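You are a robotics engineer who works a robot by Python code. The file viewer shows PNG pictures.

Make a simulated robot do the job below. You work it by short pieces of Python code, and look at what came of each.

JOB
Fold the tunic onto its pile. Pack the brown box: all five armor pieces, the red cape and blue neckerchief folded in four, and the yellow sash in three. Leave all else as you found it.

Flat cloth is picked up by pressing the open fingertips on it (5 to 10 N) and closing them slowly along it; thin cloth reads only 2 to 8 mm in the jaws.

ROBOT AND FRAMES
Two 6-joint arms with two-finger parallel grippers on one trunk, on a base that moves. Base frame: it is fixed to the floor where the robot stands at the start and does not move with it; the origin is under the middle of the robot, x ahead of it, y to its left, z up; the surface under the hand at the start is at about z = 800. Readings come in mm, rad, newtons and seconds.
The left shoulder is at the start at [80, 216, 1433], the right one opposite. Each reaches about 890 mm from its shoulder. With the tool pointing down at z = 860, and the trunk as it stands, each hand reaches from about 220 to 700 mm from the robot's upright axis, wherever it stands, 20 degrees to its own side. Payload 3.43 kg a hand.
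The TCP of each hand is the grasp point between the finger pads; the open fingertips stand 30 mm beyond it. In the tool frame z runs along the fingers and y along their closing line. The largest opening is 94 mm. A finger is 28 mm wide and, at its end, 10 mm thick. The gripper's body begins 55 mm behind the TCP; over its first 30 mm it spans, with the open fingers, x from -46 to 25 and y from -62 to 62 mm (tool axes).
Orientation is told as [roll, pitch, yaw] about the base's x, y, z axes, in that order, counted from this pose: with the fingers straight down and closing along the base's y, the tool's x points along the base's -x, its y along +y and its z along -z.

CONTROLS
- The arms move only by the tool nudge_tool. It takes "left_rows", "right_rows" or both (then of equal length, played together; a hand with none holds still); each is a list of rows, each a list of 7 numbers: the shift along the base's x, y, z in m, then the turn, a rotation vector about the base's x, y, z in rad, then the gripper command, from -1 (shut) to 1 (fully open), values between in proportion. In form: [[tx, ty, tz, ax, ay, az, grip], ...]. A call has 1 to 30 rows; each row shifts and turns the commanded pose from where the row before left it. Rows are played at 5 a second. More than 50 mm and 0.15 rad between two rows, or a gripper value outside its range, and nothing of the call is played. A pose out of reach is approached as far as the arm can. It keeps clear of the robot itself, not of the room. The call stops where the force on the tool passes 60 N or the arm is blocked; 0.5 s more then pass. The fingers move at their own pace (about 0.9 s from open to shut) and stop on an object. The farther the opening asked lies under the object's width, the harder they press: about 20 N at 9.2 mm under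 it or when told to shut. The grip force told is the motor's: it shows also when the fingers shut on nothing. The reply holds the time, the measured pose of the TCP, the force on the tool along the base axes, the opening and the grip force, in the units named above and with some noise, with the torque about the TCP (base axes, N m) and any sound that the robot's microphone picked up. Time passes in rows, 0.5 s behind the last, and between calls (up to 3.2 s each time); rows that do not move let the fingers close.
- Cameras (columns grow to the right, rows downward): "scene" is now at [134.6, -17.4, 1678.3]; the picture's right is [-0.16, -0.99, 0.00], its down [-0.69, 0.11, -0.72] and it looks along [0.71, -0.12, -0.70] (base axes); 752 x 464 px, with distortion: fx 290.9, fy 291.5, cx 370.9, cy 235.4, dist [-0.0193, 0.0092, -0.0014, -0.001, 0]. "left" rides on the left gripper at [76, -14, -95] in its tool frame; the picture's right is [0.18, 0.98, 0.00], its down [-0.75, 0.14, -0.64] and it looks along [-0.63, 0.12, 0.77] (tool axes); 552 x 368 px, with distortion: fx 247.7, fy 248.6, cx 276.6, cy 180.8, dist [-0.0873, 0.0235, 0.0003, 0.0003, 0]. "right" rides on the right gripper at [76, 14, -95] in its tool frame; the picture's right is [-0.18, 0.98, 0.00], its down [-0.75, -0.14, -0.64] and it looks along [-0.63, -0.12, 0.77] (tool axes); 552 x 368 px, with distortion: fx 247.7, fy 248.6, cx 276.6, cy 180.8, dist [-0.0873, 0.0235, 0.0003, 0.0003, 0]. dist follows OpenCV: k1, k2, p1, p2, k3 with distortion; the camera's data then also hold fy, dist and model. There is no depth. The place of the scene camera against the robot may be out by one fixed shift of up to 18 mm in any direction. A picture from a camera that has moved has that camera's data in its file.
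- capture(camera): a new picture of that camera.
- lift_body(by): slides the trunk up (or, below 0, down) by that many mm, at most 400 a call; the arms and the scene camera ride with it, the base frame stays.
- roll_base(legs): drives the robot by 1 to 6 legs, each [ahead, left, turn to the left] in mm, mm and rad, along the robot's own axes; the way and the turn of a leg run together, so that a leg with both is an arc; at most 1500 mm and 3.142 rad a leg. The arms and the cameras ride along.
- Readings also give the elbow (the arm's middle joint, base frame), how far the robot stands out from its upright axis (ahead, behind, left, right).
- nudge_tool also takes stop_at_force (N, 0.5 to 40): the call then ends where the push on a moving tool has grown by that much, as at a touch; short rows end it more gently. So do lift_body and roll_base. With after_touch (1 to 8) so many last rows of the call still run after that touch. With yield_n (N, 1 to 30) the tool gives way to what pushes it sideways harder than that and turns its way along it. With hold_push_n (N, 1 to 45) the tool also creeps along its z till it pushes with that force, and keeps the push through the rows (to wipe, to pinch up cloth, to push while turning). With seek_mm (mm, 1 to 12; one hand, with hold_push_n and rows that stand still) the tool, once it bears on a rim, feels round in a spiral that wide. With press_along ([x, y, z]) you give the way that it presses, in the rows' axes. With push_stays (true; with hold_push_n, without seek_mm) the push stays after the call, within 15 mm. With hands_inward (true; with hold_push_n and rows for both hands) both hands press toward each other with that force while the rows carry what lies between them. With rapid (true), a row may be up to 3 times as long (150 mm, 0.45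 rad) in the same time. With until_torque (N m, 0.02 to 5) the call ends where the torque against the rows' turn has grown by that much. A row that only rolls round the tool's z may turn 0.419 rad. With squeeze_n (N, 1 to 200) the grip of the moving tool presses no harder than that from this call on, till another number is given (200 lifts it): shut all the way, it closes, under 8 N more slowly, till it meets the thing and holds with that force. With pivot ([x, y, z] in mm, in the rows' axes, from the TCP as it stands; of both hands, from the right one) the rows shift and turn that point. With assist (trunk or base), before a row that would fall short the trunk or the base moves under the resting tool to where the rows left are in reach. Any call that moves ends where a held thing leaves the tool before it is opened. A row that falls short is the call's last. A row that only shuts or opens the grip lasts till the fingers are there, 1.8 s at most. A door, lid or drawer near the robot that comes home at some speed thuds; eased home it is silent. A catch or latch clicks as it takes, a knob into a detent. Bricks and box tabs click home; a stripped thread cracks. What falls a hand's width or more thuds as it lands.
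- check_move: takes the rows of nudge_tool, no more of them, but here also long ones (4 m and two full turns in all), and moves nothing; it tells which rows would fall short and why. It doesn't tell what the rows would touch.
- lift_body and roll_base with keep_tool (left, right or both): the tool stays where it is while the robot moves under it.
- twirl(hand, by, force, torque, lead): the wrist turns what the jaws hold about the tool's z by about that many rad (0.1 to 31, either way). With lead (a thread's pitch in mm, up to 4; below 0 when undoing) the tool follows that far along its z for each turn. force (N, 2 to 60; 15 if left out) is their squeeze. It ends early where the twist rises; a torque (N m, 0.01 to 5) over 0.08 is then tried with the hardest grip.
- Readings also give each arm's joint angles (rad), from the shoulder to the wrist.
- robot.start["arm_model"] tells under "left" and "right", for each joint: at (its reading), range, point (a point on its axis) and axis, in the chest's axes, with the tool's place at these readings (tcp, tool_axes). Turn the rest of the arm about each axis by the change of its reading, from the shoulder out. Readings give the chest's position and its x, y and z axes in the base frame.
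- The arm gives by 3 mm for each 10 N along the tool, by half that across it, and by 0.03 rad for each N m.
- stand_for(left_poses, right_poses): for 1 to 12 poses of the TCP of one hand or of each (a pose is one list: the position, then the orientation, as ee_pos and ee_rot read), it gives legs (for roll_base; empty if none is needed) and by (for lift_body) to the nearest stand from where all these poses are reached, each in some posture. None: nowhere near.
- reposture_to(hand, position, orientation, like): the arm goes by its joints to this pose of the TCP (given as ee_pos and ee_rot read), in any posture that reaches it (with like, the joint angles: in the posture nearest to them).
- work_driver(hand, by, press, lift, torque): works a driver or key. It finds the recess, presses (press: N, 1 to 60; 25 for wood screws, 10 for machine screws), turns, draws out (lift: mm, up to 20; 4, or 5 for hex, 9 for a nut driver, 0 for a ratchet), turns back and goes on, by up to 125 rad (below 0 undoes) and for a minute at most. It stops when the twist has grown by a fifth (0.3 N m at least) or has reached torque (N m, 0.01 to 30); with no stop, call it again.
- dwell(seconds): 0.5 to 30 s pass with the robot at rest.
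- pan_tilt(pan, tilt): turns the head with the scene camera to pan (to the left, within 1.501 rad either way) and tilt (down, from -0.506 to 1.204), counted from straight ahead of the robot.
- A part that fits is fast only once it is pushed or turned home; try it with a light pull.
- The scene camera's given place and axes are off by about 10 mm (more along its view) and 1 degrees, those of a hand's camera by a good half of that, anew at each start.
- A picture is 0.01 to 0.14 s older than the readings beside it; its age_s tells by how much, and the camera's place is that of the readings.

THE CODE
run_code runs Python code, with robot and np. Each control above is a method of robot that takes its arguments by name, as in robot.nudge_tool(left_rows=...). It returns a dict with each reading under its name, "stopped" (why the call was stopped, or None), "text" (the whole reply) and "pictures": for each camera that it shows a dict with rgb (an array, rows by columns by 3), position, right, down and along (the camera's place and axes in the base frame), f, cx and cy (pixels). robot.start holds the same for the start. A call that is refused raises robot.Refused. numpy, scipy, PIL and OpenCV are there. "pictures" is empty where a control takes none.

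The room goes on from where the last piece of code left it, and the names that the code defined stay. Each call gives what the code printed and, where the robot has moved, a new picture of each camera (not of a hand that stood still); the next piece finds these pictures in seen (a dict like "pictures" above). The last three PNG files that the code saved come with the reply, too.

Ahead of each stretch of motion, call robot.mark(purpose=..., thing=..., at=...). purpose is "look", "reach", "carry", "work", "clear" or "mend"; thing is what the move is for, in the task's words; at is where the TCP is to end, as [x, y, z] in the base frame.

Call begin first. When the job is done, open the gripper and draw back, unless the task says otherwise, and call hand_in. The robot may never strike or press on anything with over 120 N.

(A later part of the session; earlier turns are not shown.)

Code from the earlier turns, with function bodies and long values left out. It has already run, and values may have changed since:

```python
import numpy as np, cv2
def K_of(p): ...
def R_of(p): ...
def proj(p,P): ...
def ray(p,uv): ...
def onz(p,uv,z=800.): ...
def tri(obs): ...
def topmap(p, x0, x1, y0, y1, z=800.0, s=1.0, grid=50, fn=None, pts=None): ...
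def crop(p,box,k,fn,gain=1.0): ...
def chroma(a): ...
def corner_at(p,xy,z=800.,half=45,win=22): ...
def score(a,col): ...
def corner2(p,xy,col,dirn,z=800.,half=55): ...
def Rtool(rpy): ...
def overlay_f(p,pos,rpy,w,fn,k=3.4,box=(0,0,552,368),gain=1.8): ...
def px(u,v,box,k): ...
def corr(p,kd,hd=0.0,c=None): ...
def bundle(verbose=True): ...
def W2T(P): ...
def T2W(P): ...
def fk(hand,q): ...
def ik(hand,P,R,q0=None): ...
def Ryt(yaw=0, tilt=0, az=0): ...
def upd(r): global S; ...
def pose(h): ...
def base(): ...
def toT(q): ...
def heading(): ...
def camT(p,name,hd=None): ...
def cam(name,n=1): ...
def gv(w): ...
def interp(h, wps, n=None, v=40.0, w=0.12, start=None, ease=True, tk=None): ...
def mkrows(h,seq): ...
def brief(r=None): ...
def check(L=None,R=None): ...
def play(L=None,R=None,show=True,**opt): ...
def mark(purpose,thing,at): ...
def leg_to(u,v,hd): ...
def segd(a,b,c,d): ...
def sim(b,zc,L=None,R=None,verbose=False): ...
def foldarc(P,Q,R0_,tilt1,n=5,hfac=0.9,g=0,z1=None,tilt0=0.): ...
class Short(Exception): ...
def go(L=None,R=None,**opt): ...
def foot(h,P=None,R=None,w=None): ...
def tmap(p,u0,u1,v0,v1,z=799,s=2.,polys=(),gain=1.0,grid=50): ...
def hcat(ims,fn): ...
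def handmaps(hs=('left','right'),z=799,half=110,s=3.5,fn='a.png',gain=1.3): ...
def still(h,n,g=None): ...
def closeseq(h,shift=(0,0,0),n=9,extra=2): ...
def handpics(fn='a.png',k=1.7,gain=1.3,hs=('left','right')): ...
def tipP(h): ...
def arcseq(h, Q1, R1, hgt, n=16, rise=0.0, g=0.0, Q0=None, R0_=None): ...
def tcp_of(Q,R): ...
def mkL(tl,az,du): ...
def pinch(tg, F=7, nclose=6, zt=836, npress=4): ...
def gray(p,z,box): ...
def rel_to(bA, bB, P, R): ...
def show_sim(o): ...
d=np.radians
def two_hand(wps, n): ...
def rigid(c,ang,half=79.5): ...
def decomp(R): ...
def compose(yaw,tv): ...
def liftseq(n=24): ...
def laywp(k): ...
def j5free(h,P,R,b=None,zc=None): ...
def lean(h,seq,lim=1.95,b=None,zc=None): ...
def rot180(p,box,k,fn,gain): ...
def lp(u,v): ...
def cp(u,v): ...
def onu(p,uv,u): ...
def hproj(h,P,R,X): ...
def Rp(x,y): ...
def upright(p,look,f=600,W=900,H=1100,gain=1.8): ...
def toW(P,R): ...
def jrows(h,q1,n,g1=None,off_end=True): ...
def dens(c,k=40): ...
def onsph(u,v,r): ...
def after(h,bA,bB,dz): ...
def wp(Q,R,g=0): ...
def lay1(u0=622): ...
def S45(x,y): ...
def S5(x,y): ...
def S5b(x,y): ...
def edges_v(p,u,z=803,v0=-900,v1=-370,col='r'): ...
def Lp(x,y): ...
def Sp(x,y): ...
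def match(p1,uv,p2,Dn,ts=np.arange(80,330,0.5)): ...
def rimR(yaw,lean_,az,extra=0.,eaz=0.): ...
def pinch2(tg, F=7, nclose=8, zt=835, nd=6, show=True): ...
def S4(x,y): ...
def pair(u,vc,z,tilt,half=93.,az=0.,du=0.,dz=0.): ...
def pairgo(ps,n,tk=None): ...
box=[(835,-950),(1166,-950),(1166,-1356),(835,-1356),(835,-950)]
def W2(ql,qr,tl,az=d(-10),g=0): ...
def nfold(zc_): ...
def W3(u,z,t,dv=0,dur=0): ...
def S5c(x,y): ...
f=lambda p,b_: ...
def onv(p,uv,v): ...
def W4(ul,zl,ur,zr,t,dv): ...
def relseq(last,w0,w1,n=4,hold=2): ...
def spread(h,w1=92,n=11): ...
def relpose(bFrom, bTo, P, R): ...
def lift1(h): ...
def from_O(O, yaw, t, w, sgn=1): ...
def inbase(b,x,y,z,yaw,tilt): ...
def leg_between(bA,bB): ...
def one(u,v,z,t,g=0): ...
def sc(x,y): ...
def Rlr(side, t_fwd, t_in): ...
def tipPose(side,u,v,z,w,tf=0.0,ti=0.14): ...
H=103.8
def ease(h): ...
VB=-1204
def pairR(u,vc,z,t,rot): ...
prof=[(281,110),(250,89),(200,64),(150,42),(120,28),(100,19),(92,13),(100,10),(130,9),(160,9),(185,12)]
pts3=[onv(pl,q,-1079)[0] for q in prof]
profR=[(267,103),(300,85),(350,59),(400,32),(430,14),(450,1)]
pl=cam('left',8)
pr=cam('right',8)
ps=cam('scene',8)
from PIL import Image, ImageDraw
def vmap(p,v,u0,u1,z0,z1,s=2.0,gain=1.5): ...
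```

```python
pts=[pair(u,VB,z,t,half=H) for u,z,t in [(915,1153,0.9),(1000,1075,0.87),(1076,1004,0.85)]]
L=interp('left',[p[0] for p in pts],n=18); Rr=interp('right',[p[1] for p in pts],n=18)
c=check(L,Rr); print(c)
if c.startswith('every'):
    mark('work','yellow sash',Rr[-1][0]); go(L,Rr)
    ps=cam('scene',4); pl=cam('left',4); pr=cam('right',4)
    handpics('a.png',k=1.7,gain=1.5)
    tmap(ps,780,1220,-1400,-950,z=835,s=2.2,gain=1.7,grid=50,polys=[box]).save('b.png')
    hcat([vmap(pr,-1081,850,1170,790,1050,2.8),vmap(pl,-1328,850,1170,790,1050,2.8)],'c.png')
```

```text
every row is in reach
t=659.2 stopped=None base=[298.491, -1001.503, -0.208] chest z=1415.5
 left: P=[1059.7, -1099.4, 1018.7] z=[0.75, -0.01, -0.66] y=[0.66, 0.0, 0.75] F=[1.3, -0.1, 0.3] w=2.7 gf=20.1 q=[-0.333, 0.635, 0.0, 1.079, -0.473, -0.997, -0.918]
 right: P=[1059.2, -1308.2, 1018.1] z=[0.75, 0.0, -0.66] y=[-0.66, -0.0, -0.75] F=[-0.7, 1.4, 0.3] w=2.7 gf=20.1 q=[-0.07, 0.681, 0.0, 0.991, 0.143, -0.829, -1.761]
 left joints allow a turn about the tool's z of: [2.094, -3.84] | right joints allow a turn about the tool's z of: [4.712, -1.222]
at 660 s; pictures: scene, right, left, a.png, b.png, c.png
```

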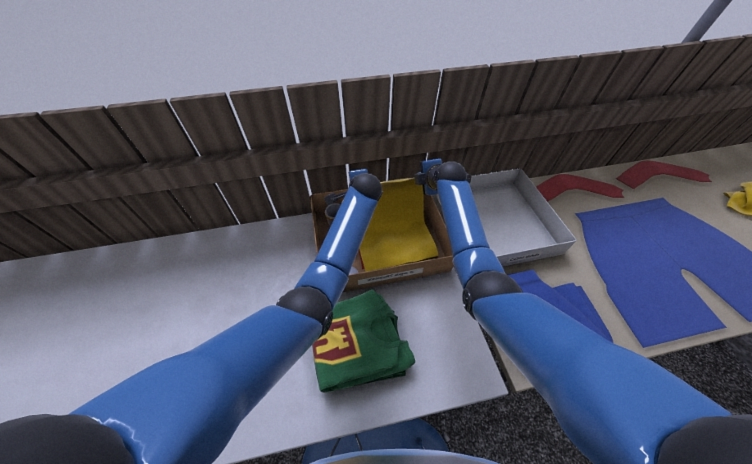

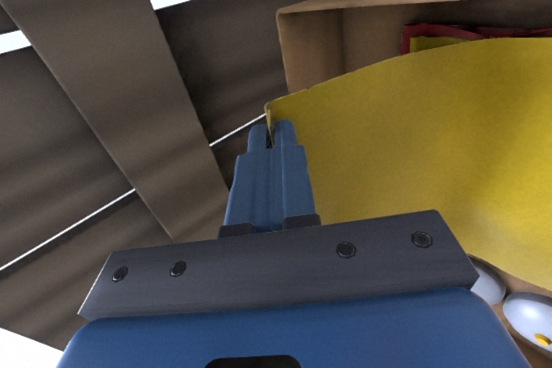

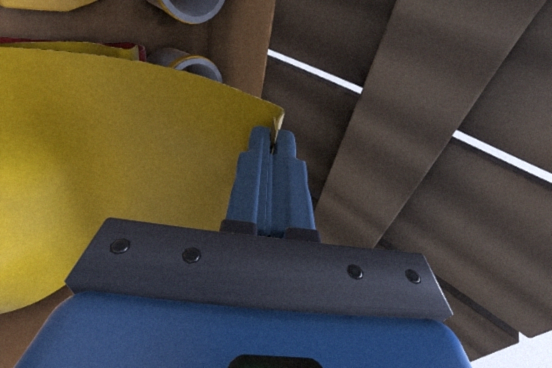

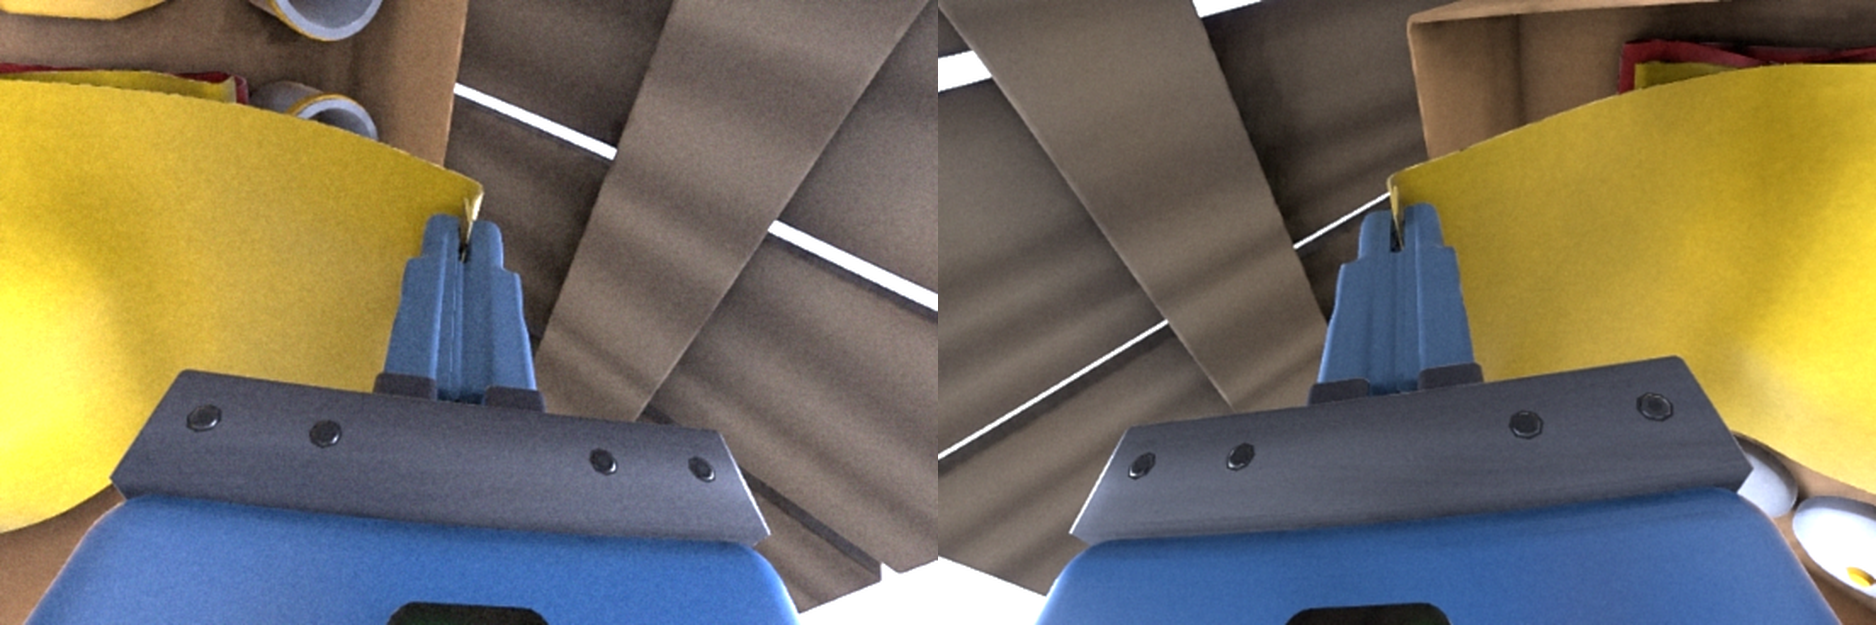

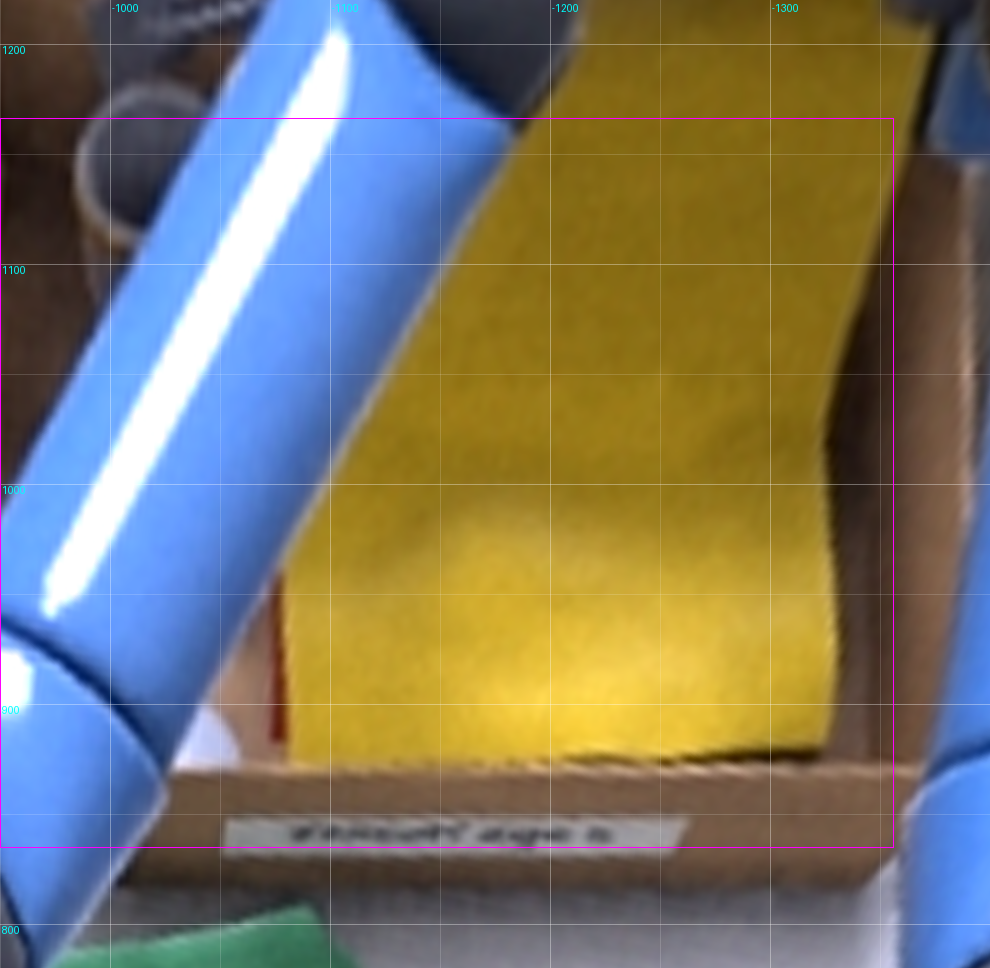

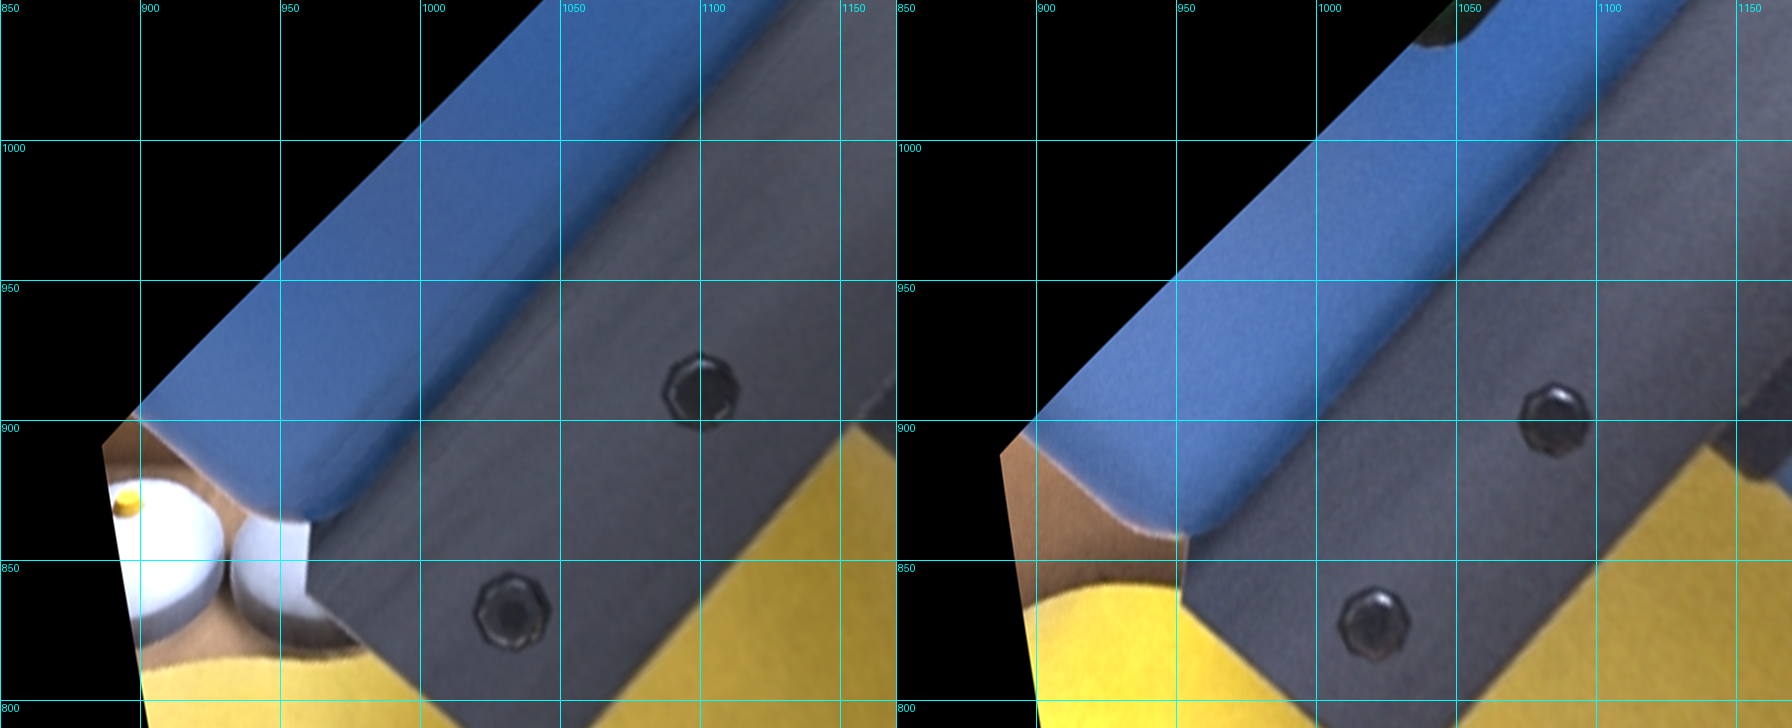

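```python
hcat([vmap(pl,-1081,880,1170,790,1050,2.1),vmap(pr,-1327,880,1170,790,1050,2.1),vmap(ps,-1327,850,1170,790,1050,2.1)],'c.png')
crop(pl,(90,25,200,90),12,'a.png',1.5); crop(pr,(380,10,500,70),12,'b.png',1.7)
print(tipP('left'),tipP('right'))
```

```text
[ 1076.2028738  -1099.58739113  1004.11473179] [ 1075.75398244 -1308.23534119  1003.66322166]
at 660 s; pictures: c.png, a.png, b.png
```

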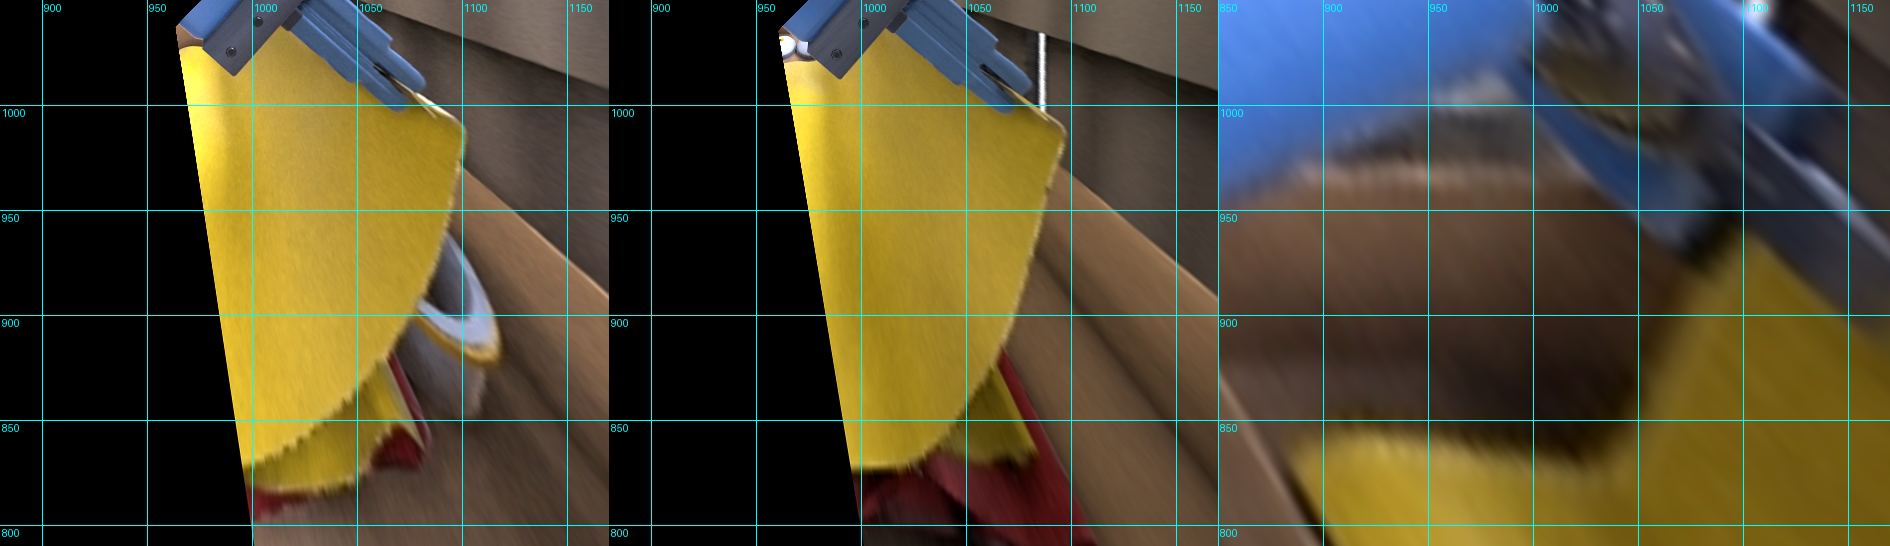

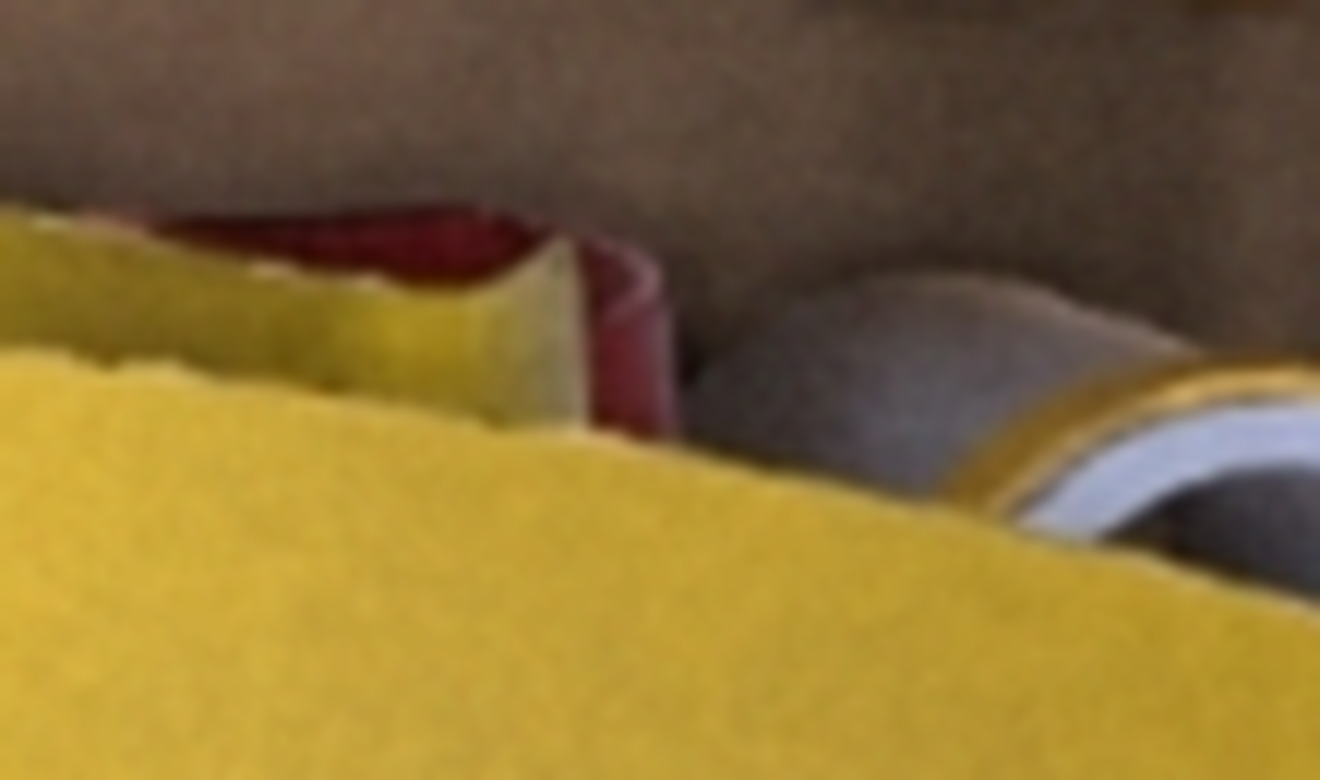

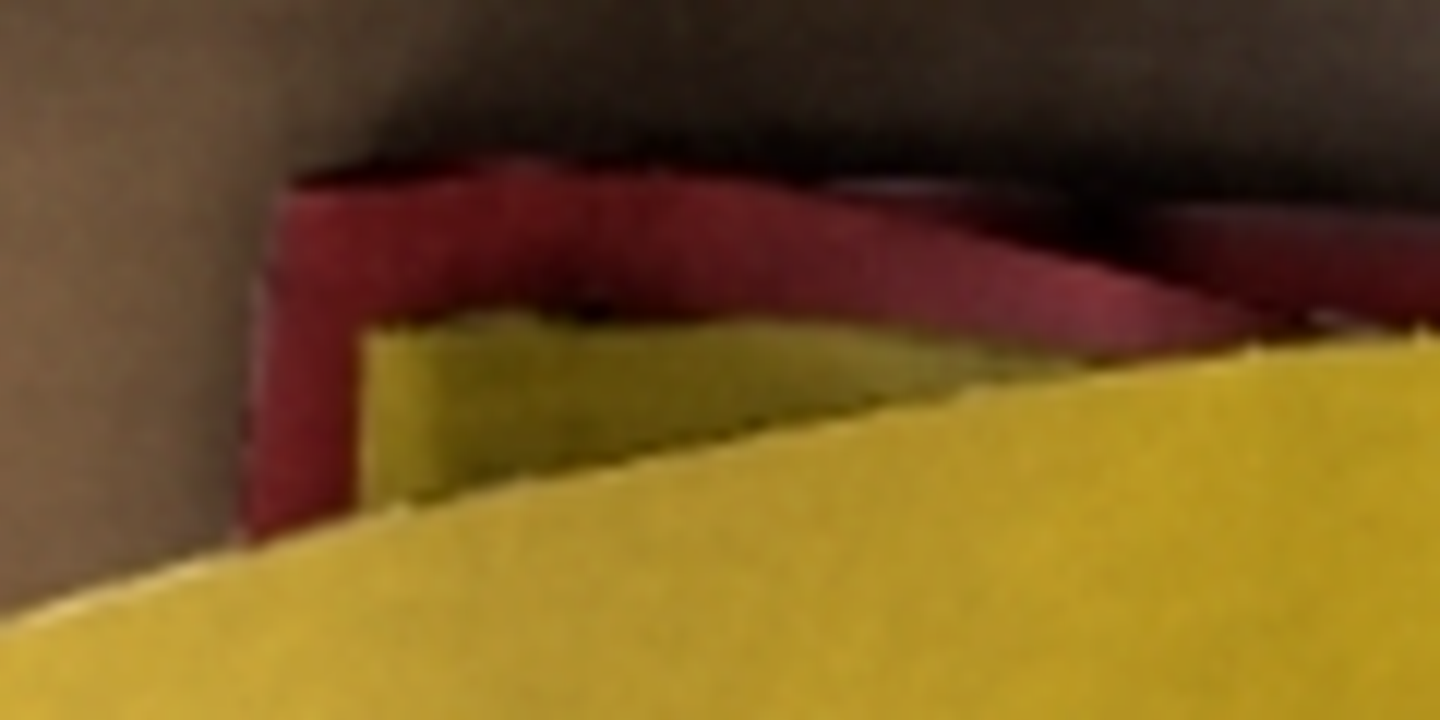

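```python
pts=[pair(u,VB,z,t,half=H) for u,z,t in [(1035,962,0.7),(990,917,0.46),(957,886,0.24),(937,866,0.08)]]
L=interp('left',[p[0] for p in pts],n=16); Rr=interp('right',[p[1] for p in pts],n=16)
c=check(L,Rr); print(c)
if c.startswith('every'):
    mark('work','yellow sash',Rr[-1][0]); go(L,Rr)
    ps=cam('scene',4); pl=cam('left',4); pr=cam('right',4)
    handpics('a.png',k=1.7,gain=1.3)
    hcat([tmap(pl,820,1130,-1250,-1000,z=828,s=3,gain=1.3,grid=25,polys=foot('left')),tmap(pr,820,1130,-1400,-1150,z=835,s=3,gain=1.4,grid=25,polys=foot('right'))],'b.png')
```

```text
every row is in reach
t=664.2 stopped=None base=[298.491, -1001.503, -0.208] chest z=1415.5
 left: P=[934.8, -1100.6, 887.9] z=[0.08, 0.0, -1.0] y=[1.0, -0.0, 0.08] F=[0.3, 1.7, -0.5] w=2.7 gf=19.9 q=[-0.328, 0.714, 0.0, 0.742, -0.047, -1.386, -1.031]
 right: P=[935.8, -1307.8, 887.0] z=[0.07, -0.0, -1.0] y=[-1.0, 0.0, -0.07] F=[-0.2, 1.5, 1.4] w=2.7 gf=20.4 q=[-0.075, 0.82, 0.0, 0.538, 0.007, -1.283, -1.703]
 left joints allow a turn about the tool's z of: [1.92, -4.014] | right joints allow a turn about the tool's z of: [4.712, -1.222]
at 664 s; pictures: scene, right, left, a.png, b.png
```

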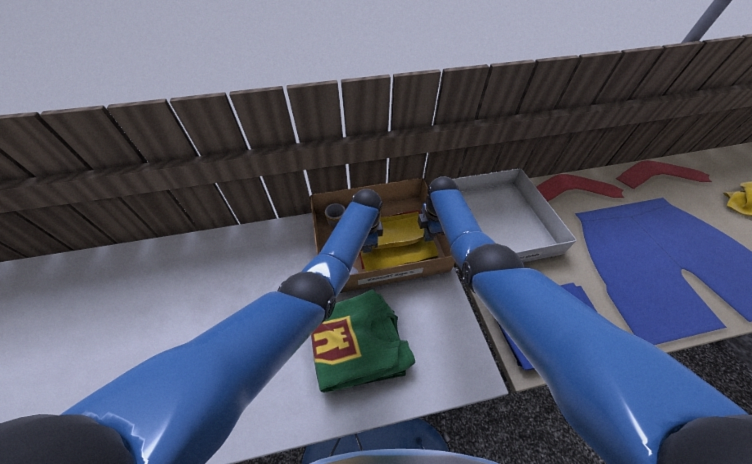

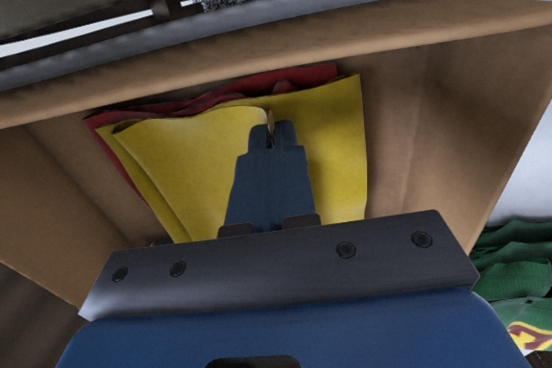

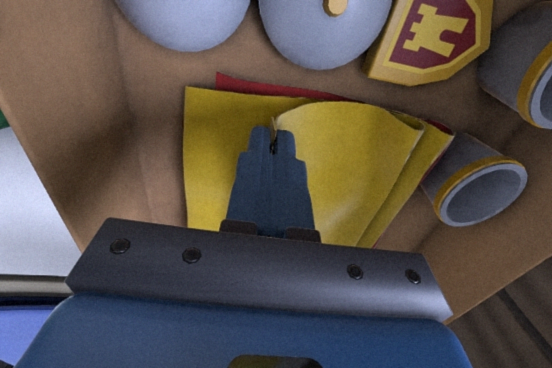

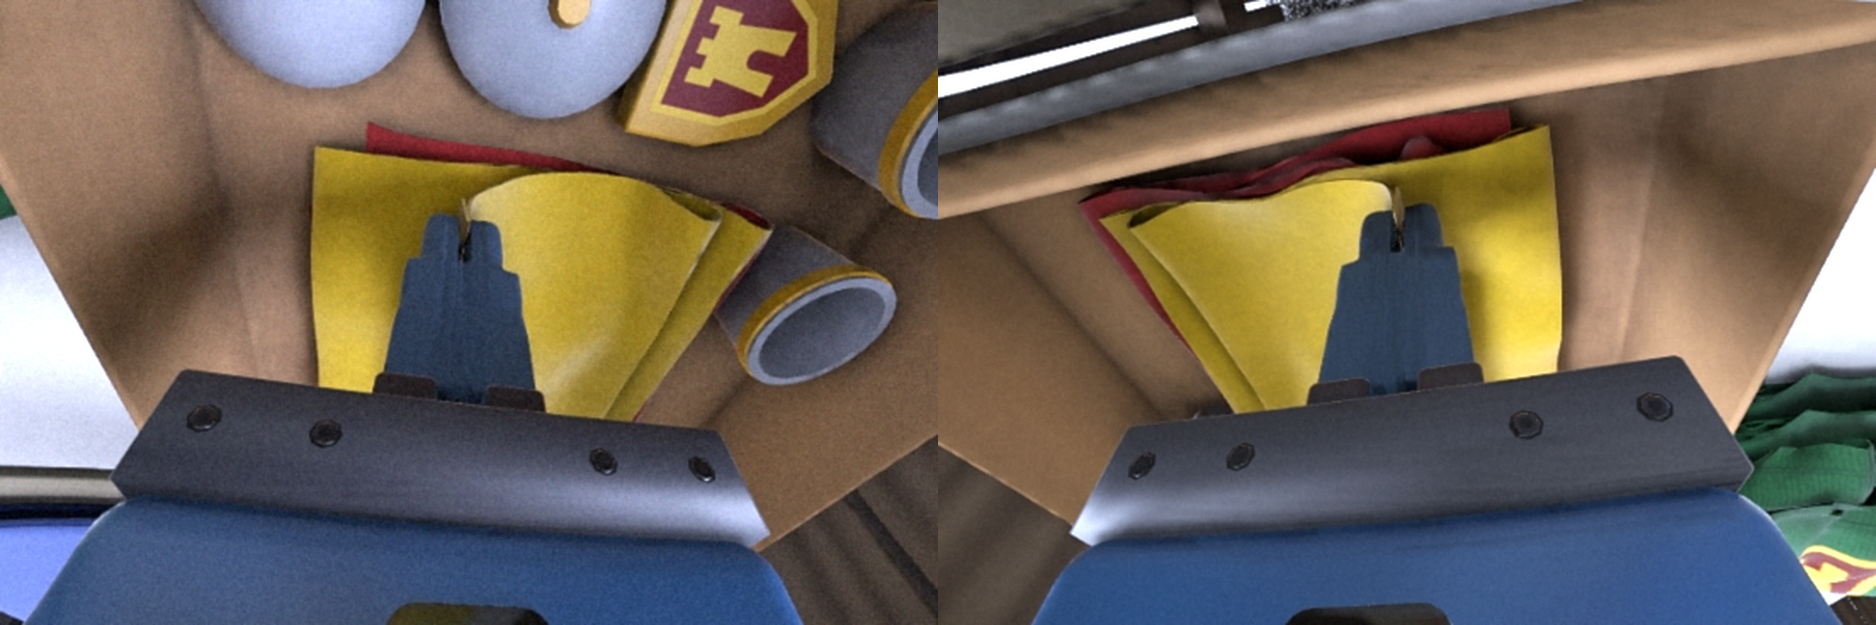

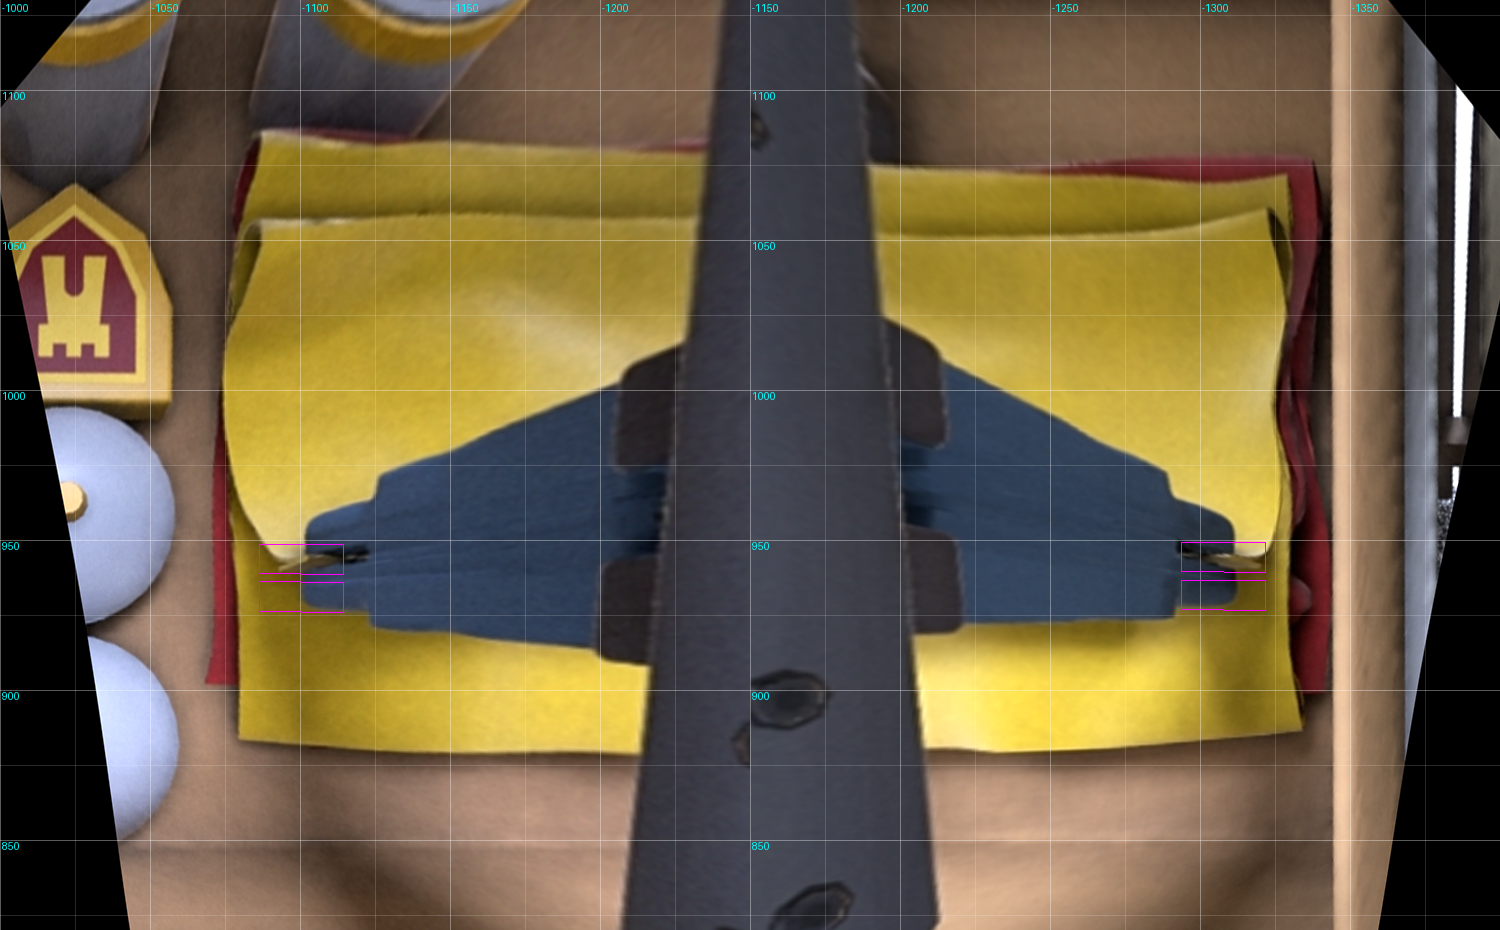

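```python
def rel(side,v,zt):
    R=Rlr(side,0.04,0.0); P1=np.array([927,v,zt])-31*R[:,2]
    rows=interp(side,[(P1,R,0)],n=4)
    for i in range(1,6):
        w=3+45*i/5; rows.append((P1+[-(w-3)/2,0,0],R,w))
    rows+=[rows[-1]]*2
    rows+=interp(side,[(P1+[-22,0,35],Rlr(side,0.12,0),48),(P1+[-15,0,95],Rlr(side,0.35,0),48)],n=7,start=rows[-1])
    return rows
L=rel('left',-1100.3,837); Rr=rel('right',-1307.8,845)
c=check(L,Rr); print(c)
if c.startswith('every'):
    mark('clear','yellow sash',Rr[-1][0]); go(L,Rr)
    ps=cam('scene',4); pl=cam('left',4); pr=cam('right',4)
    handpics('a.png',k=1.7,gain=1.3)
    hcat([tmap(pl,820,1130,-1350,-1040,z=832,s=2.9,gain=1.3,grid=25),tmap(pr,820,1130,-1370,-1060,z=835,s=2.9,gain=1.4,grid=25)],'b.png')
    crop(ps,(340,190,460,290),8,'c.png',1.7)
```

```text
every row is in reach
t=668.2 stopped=None base=[298.491, -1001.503, -0.208] chest z=1415.5
 left: P=[910.9, -1100.2, 962.9] z=[0.34, 0.0, -0.94] y=[0.94, 0.0, 0.34] F=[0.3, 1.8, -2.1] w=47.9 gf=0.0 q=[-0.403, 0.463, 0.0, 1.374, -0.201, -1.55, -0.981]
 right: P=[910.4, -1307.8, 971.1] z=[0.35, -0.01, -0.94] y=[-0.94, 0.0, -0.35] F=[-0.1, 1.7, 0.1] w=47.9 gf=0.1 q=[-0.056, 0.471, 0.0, 1.388, 0.047, -1.51, -1.716]
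 left joints allow a turn about the tool's z of: [1.92, -3.84] | right joints allow a turn about the tool's z of: [4.712, -1.222]
at 668 s; pictures: scene, right, left, a.png, b.png, c.png
```

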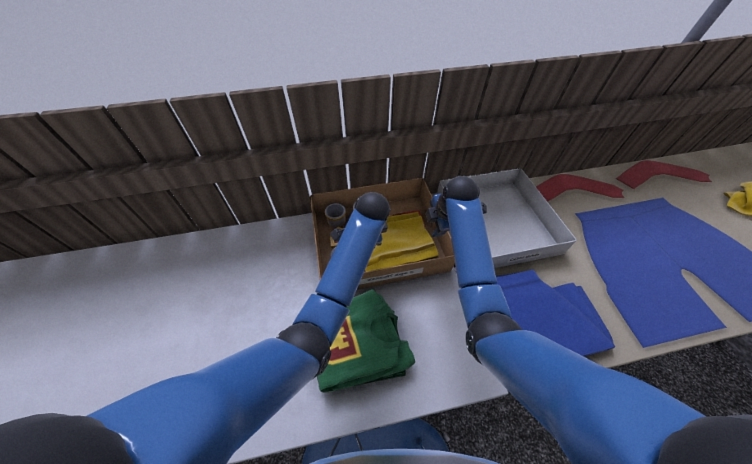

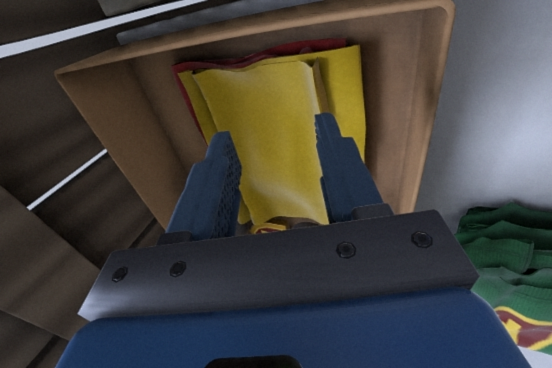

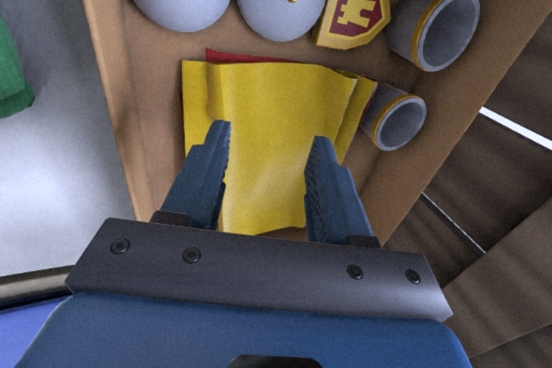

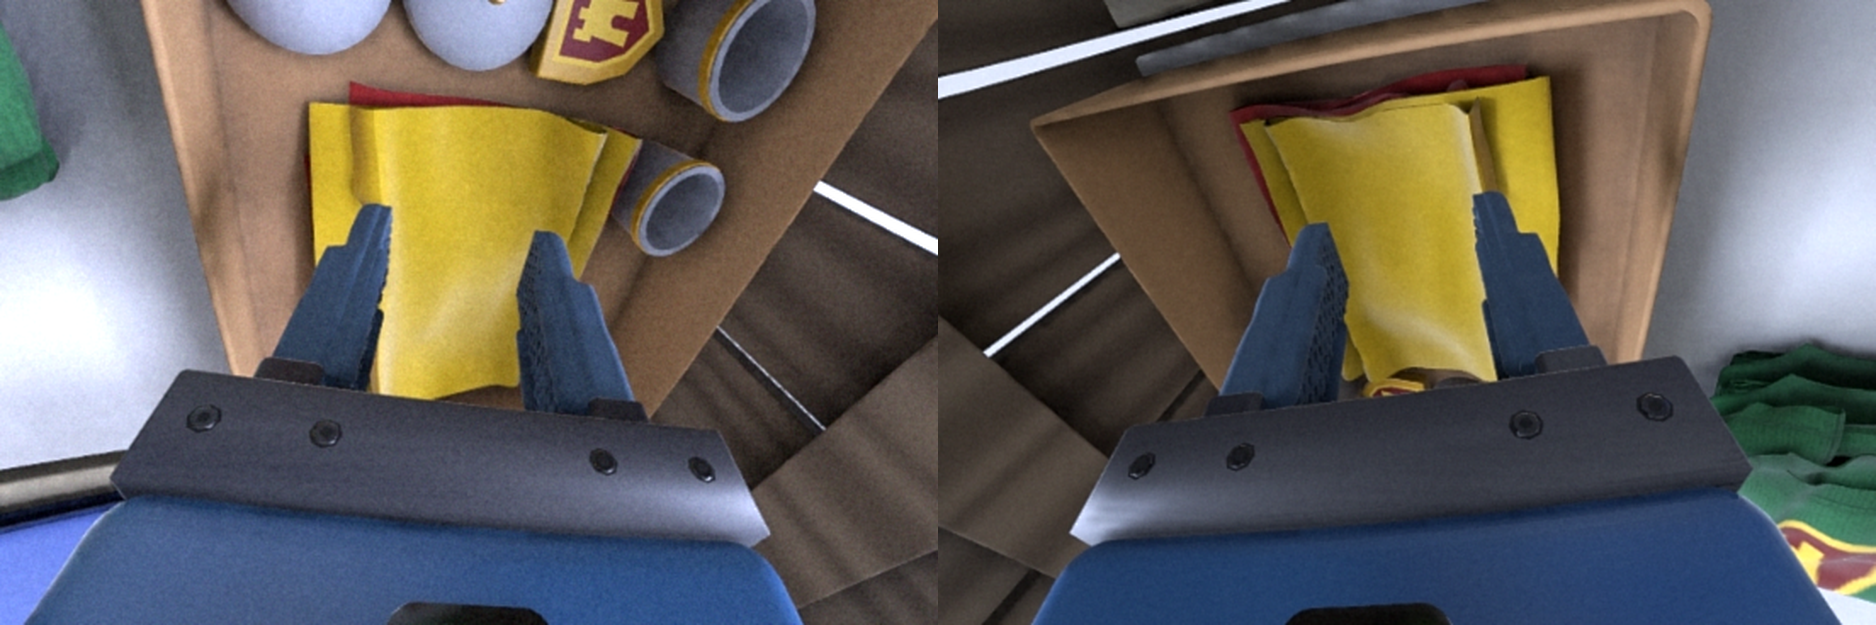

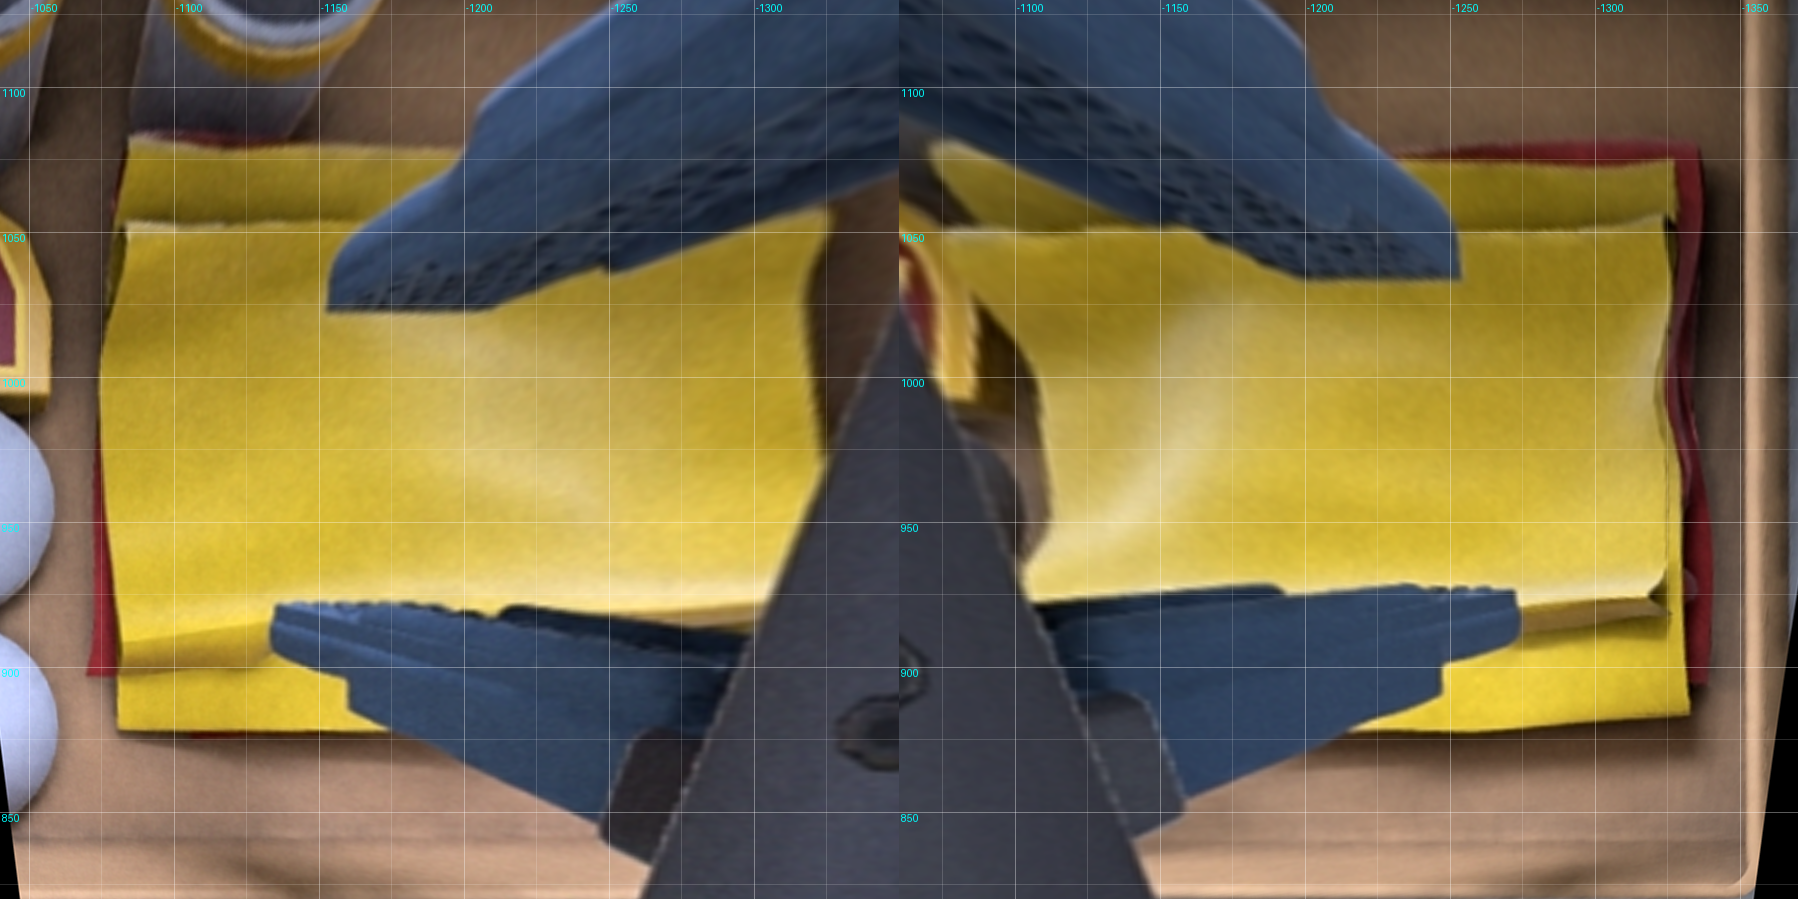

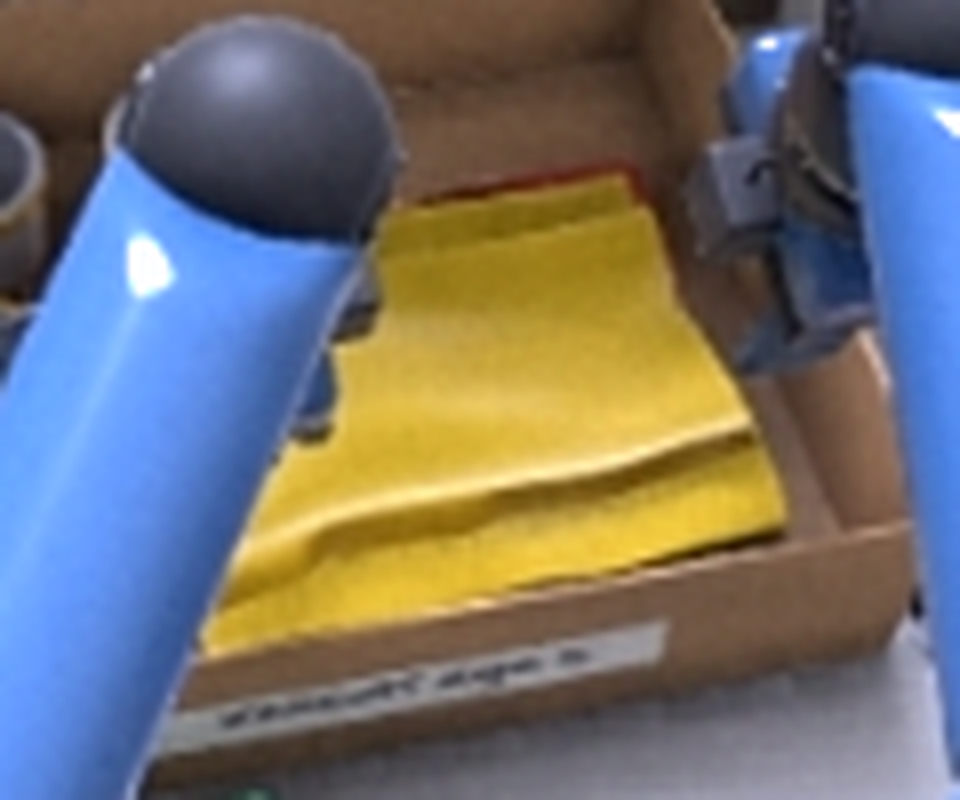

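```python
b0=base()
hl=inbase(b0,440,290,1075,d(-90),0.6); hr=inbase(b0,440,-290,1075,d(90),0.6)
PL=pose('left')[0]; PR=pose('right')[0]
L=interp('left',[(PL+[-25,25,60],Ryt(d(-93),0.5,d(-3)),60),(hl[0],hl[1],90)],n=13)
Rr=interp('right',[(PR+[-40,-8,55],Ryt(d(87),0.5,d(-3)),60),(hr[0],hr[1],90)],n=13)
c=check(L,Rr); print(c)
if c.startswith('every'):
    mark('clear','yellow sash',Rr[-1][0]); go(L,Rr)
    ps=cam('scene',8)
    tmap(ps,780,1220,-1400,-900,z=830,s=2.2,gain=1.7,grid=50,polys=[box]).save('a.png')
    tmap(ps,480,860,-1250,-820,z=875,s=2.4,gain=1.7,grid=50).save('b.png')
    crop(ps,(290,160,480,410),5,'c.png',1.7)
```

```text
every row is in reach
t=671.8 stopped=None base=[298.491, -1001.503, -0.208] chest z=1415.5
 left: P=[788.5, -809.0, 1075.2] z=[0.55, -0.12, -0.83] y=[0.81, -0.17, 0.56] F=[1.8, -1.2, -0.5] w=89.8 gf=0.0 q=[0.295, -0.101, 0.0, 2.438, 0.169, -1.759, -1.785]
 right: P=[669.0, -1375.6, 1075.7] z=[0.55, -0.11, -0.83] y=[-0.81, 0.17, -0.56] F=[1.6, 1.2, 1.2] w=89.8 gf=0.1 q=[0.3, -0.098, 0.0, 2.436, 0.176, -1.761, -1.791]
 left joints allow a turn about the tool's z of: [1.222, -4.712] | right joints allow a turn about the tool's z of: [4.712, -1.222]
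at 672 s; pictures: scene, right, left, a.png, b.png, c.png
```

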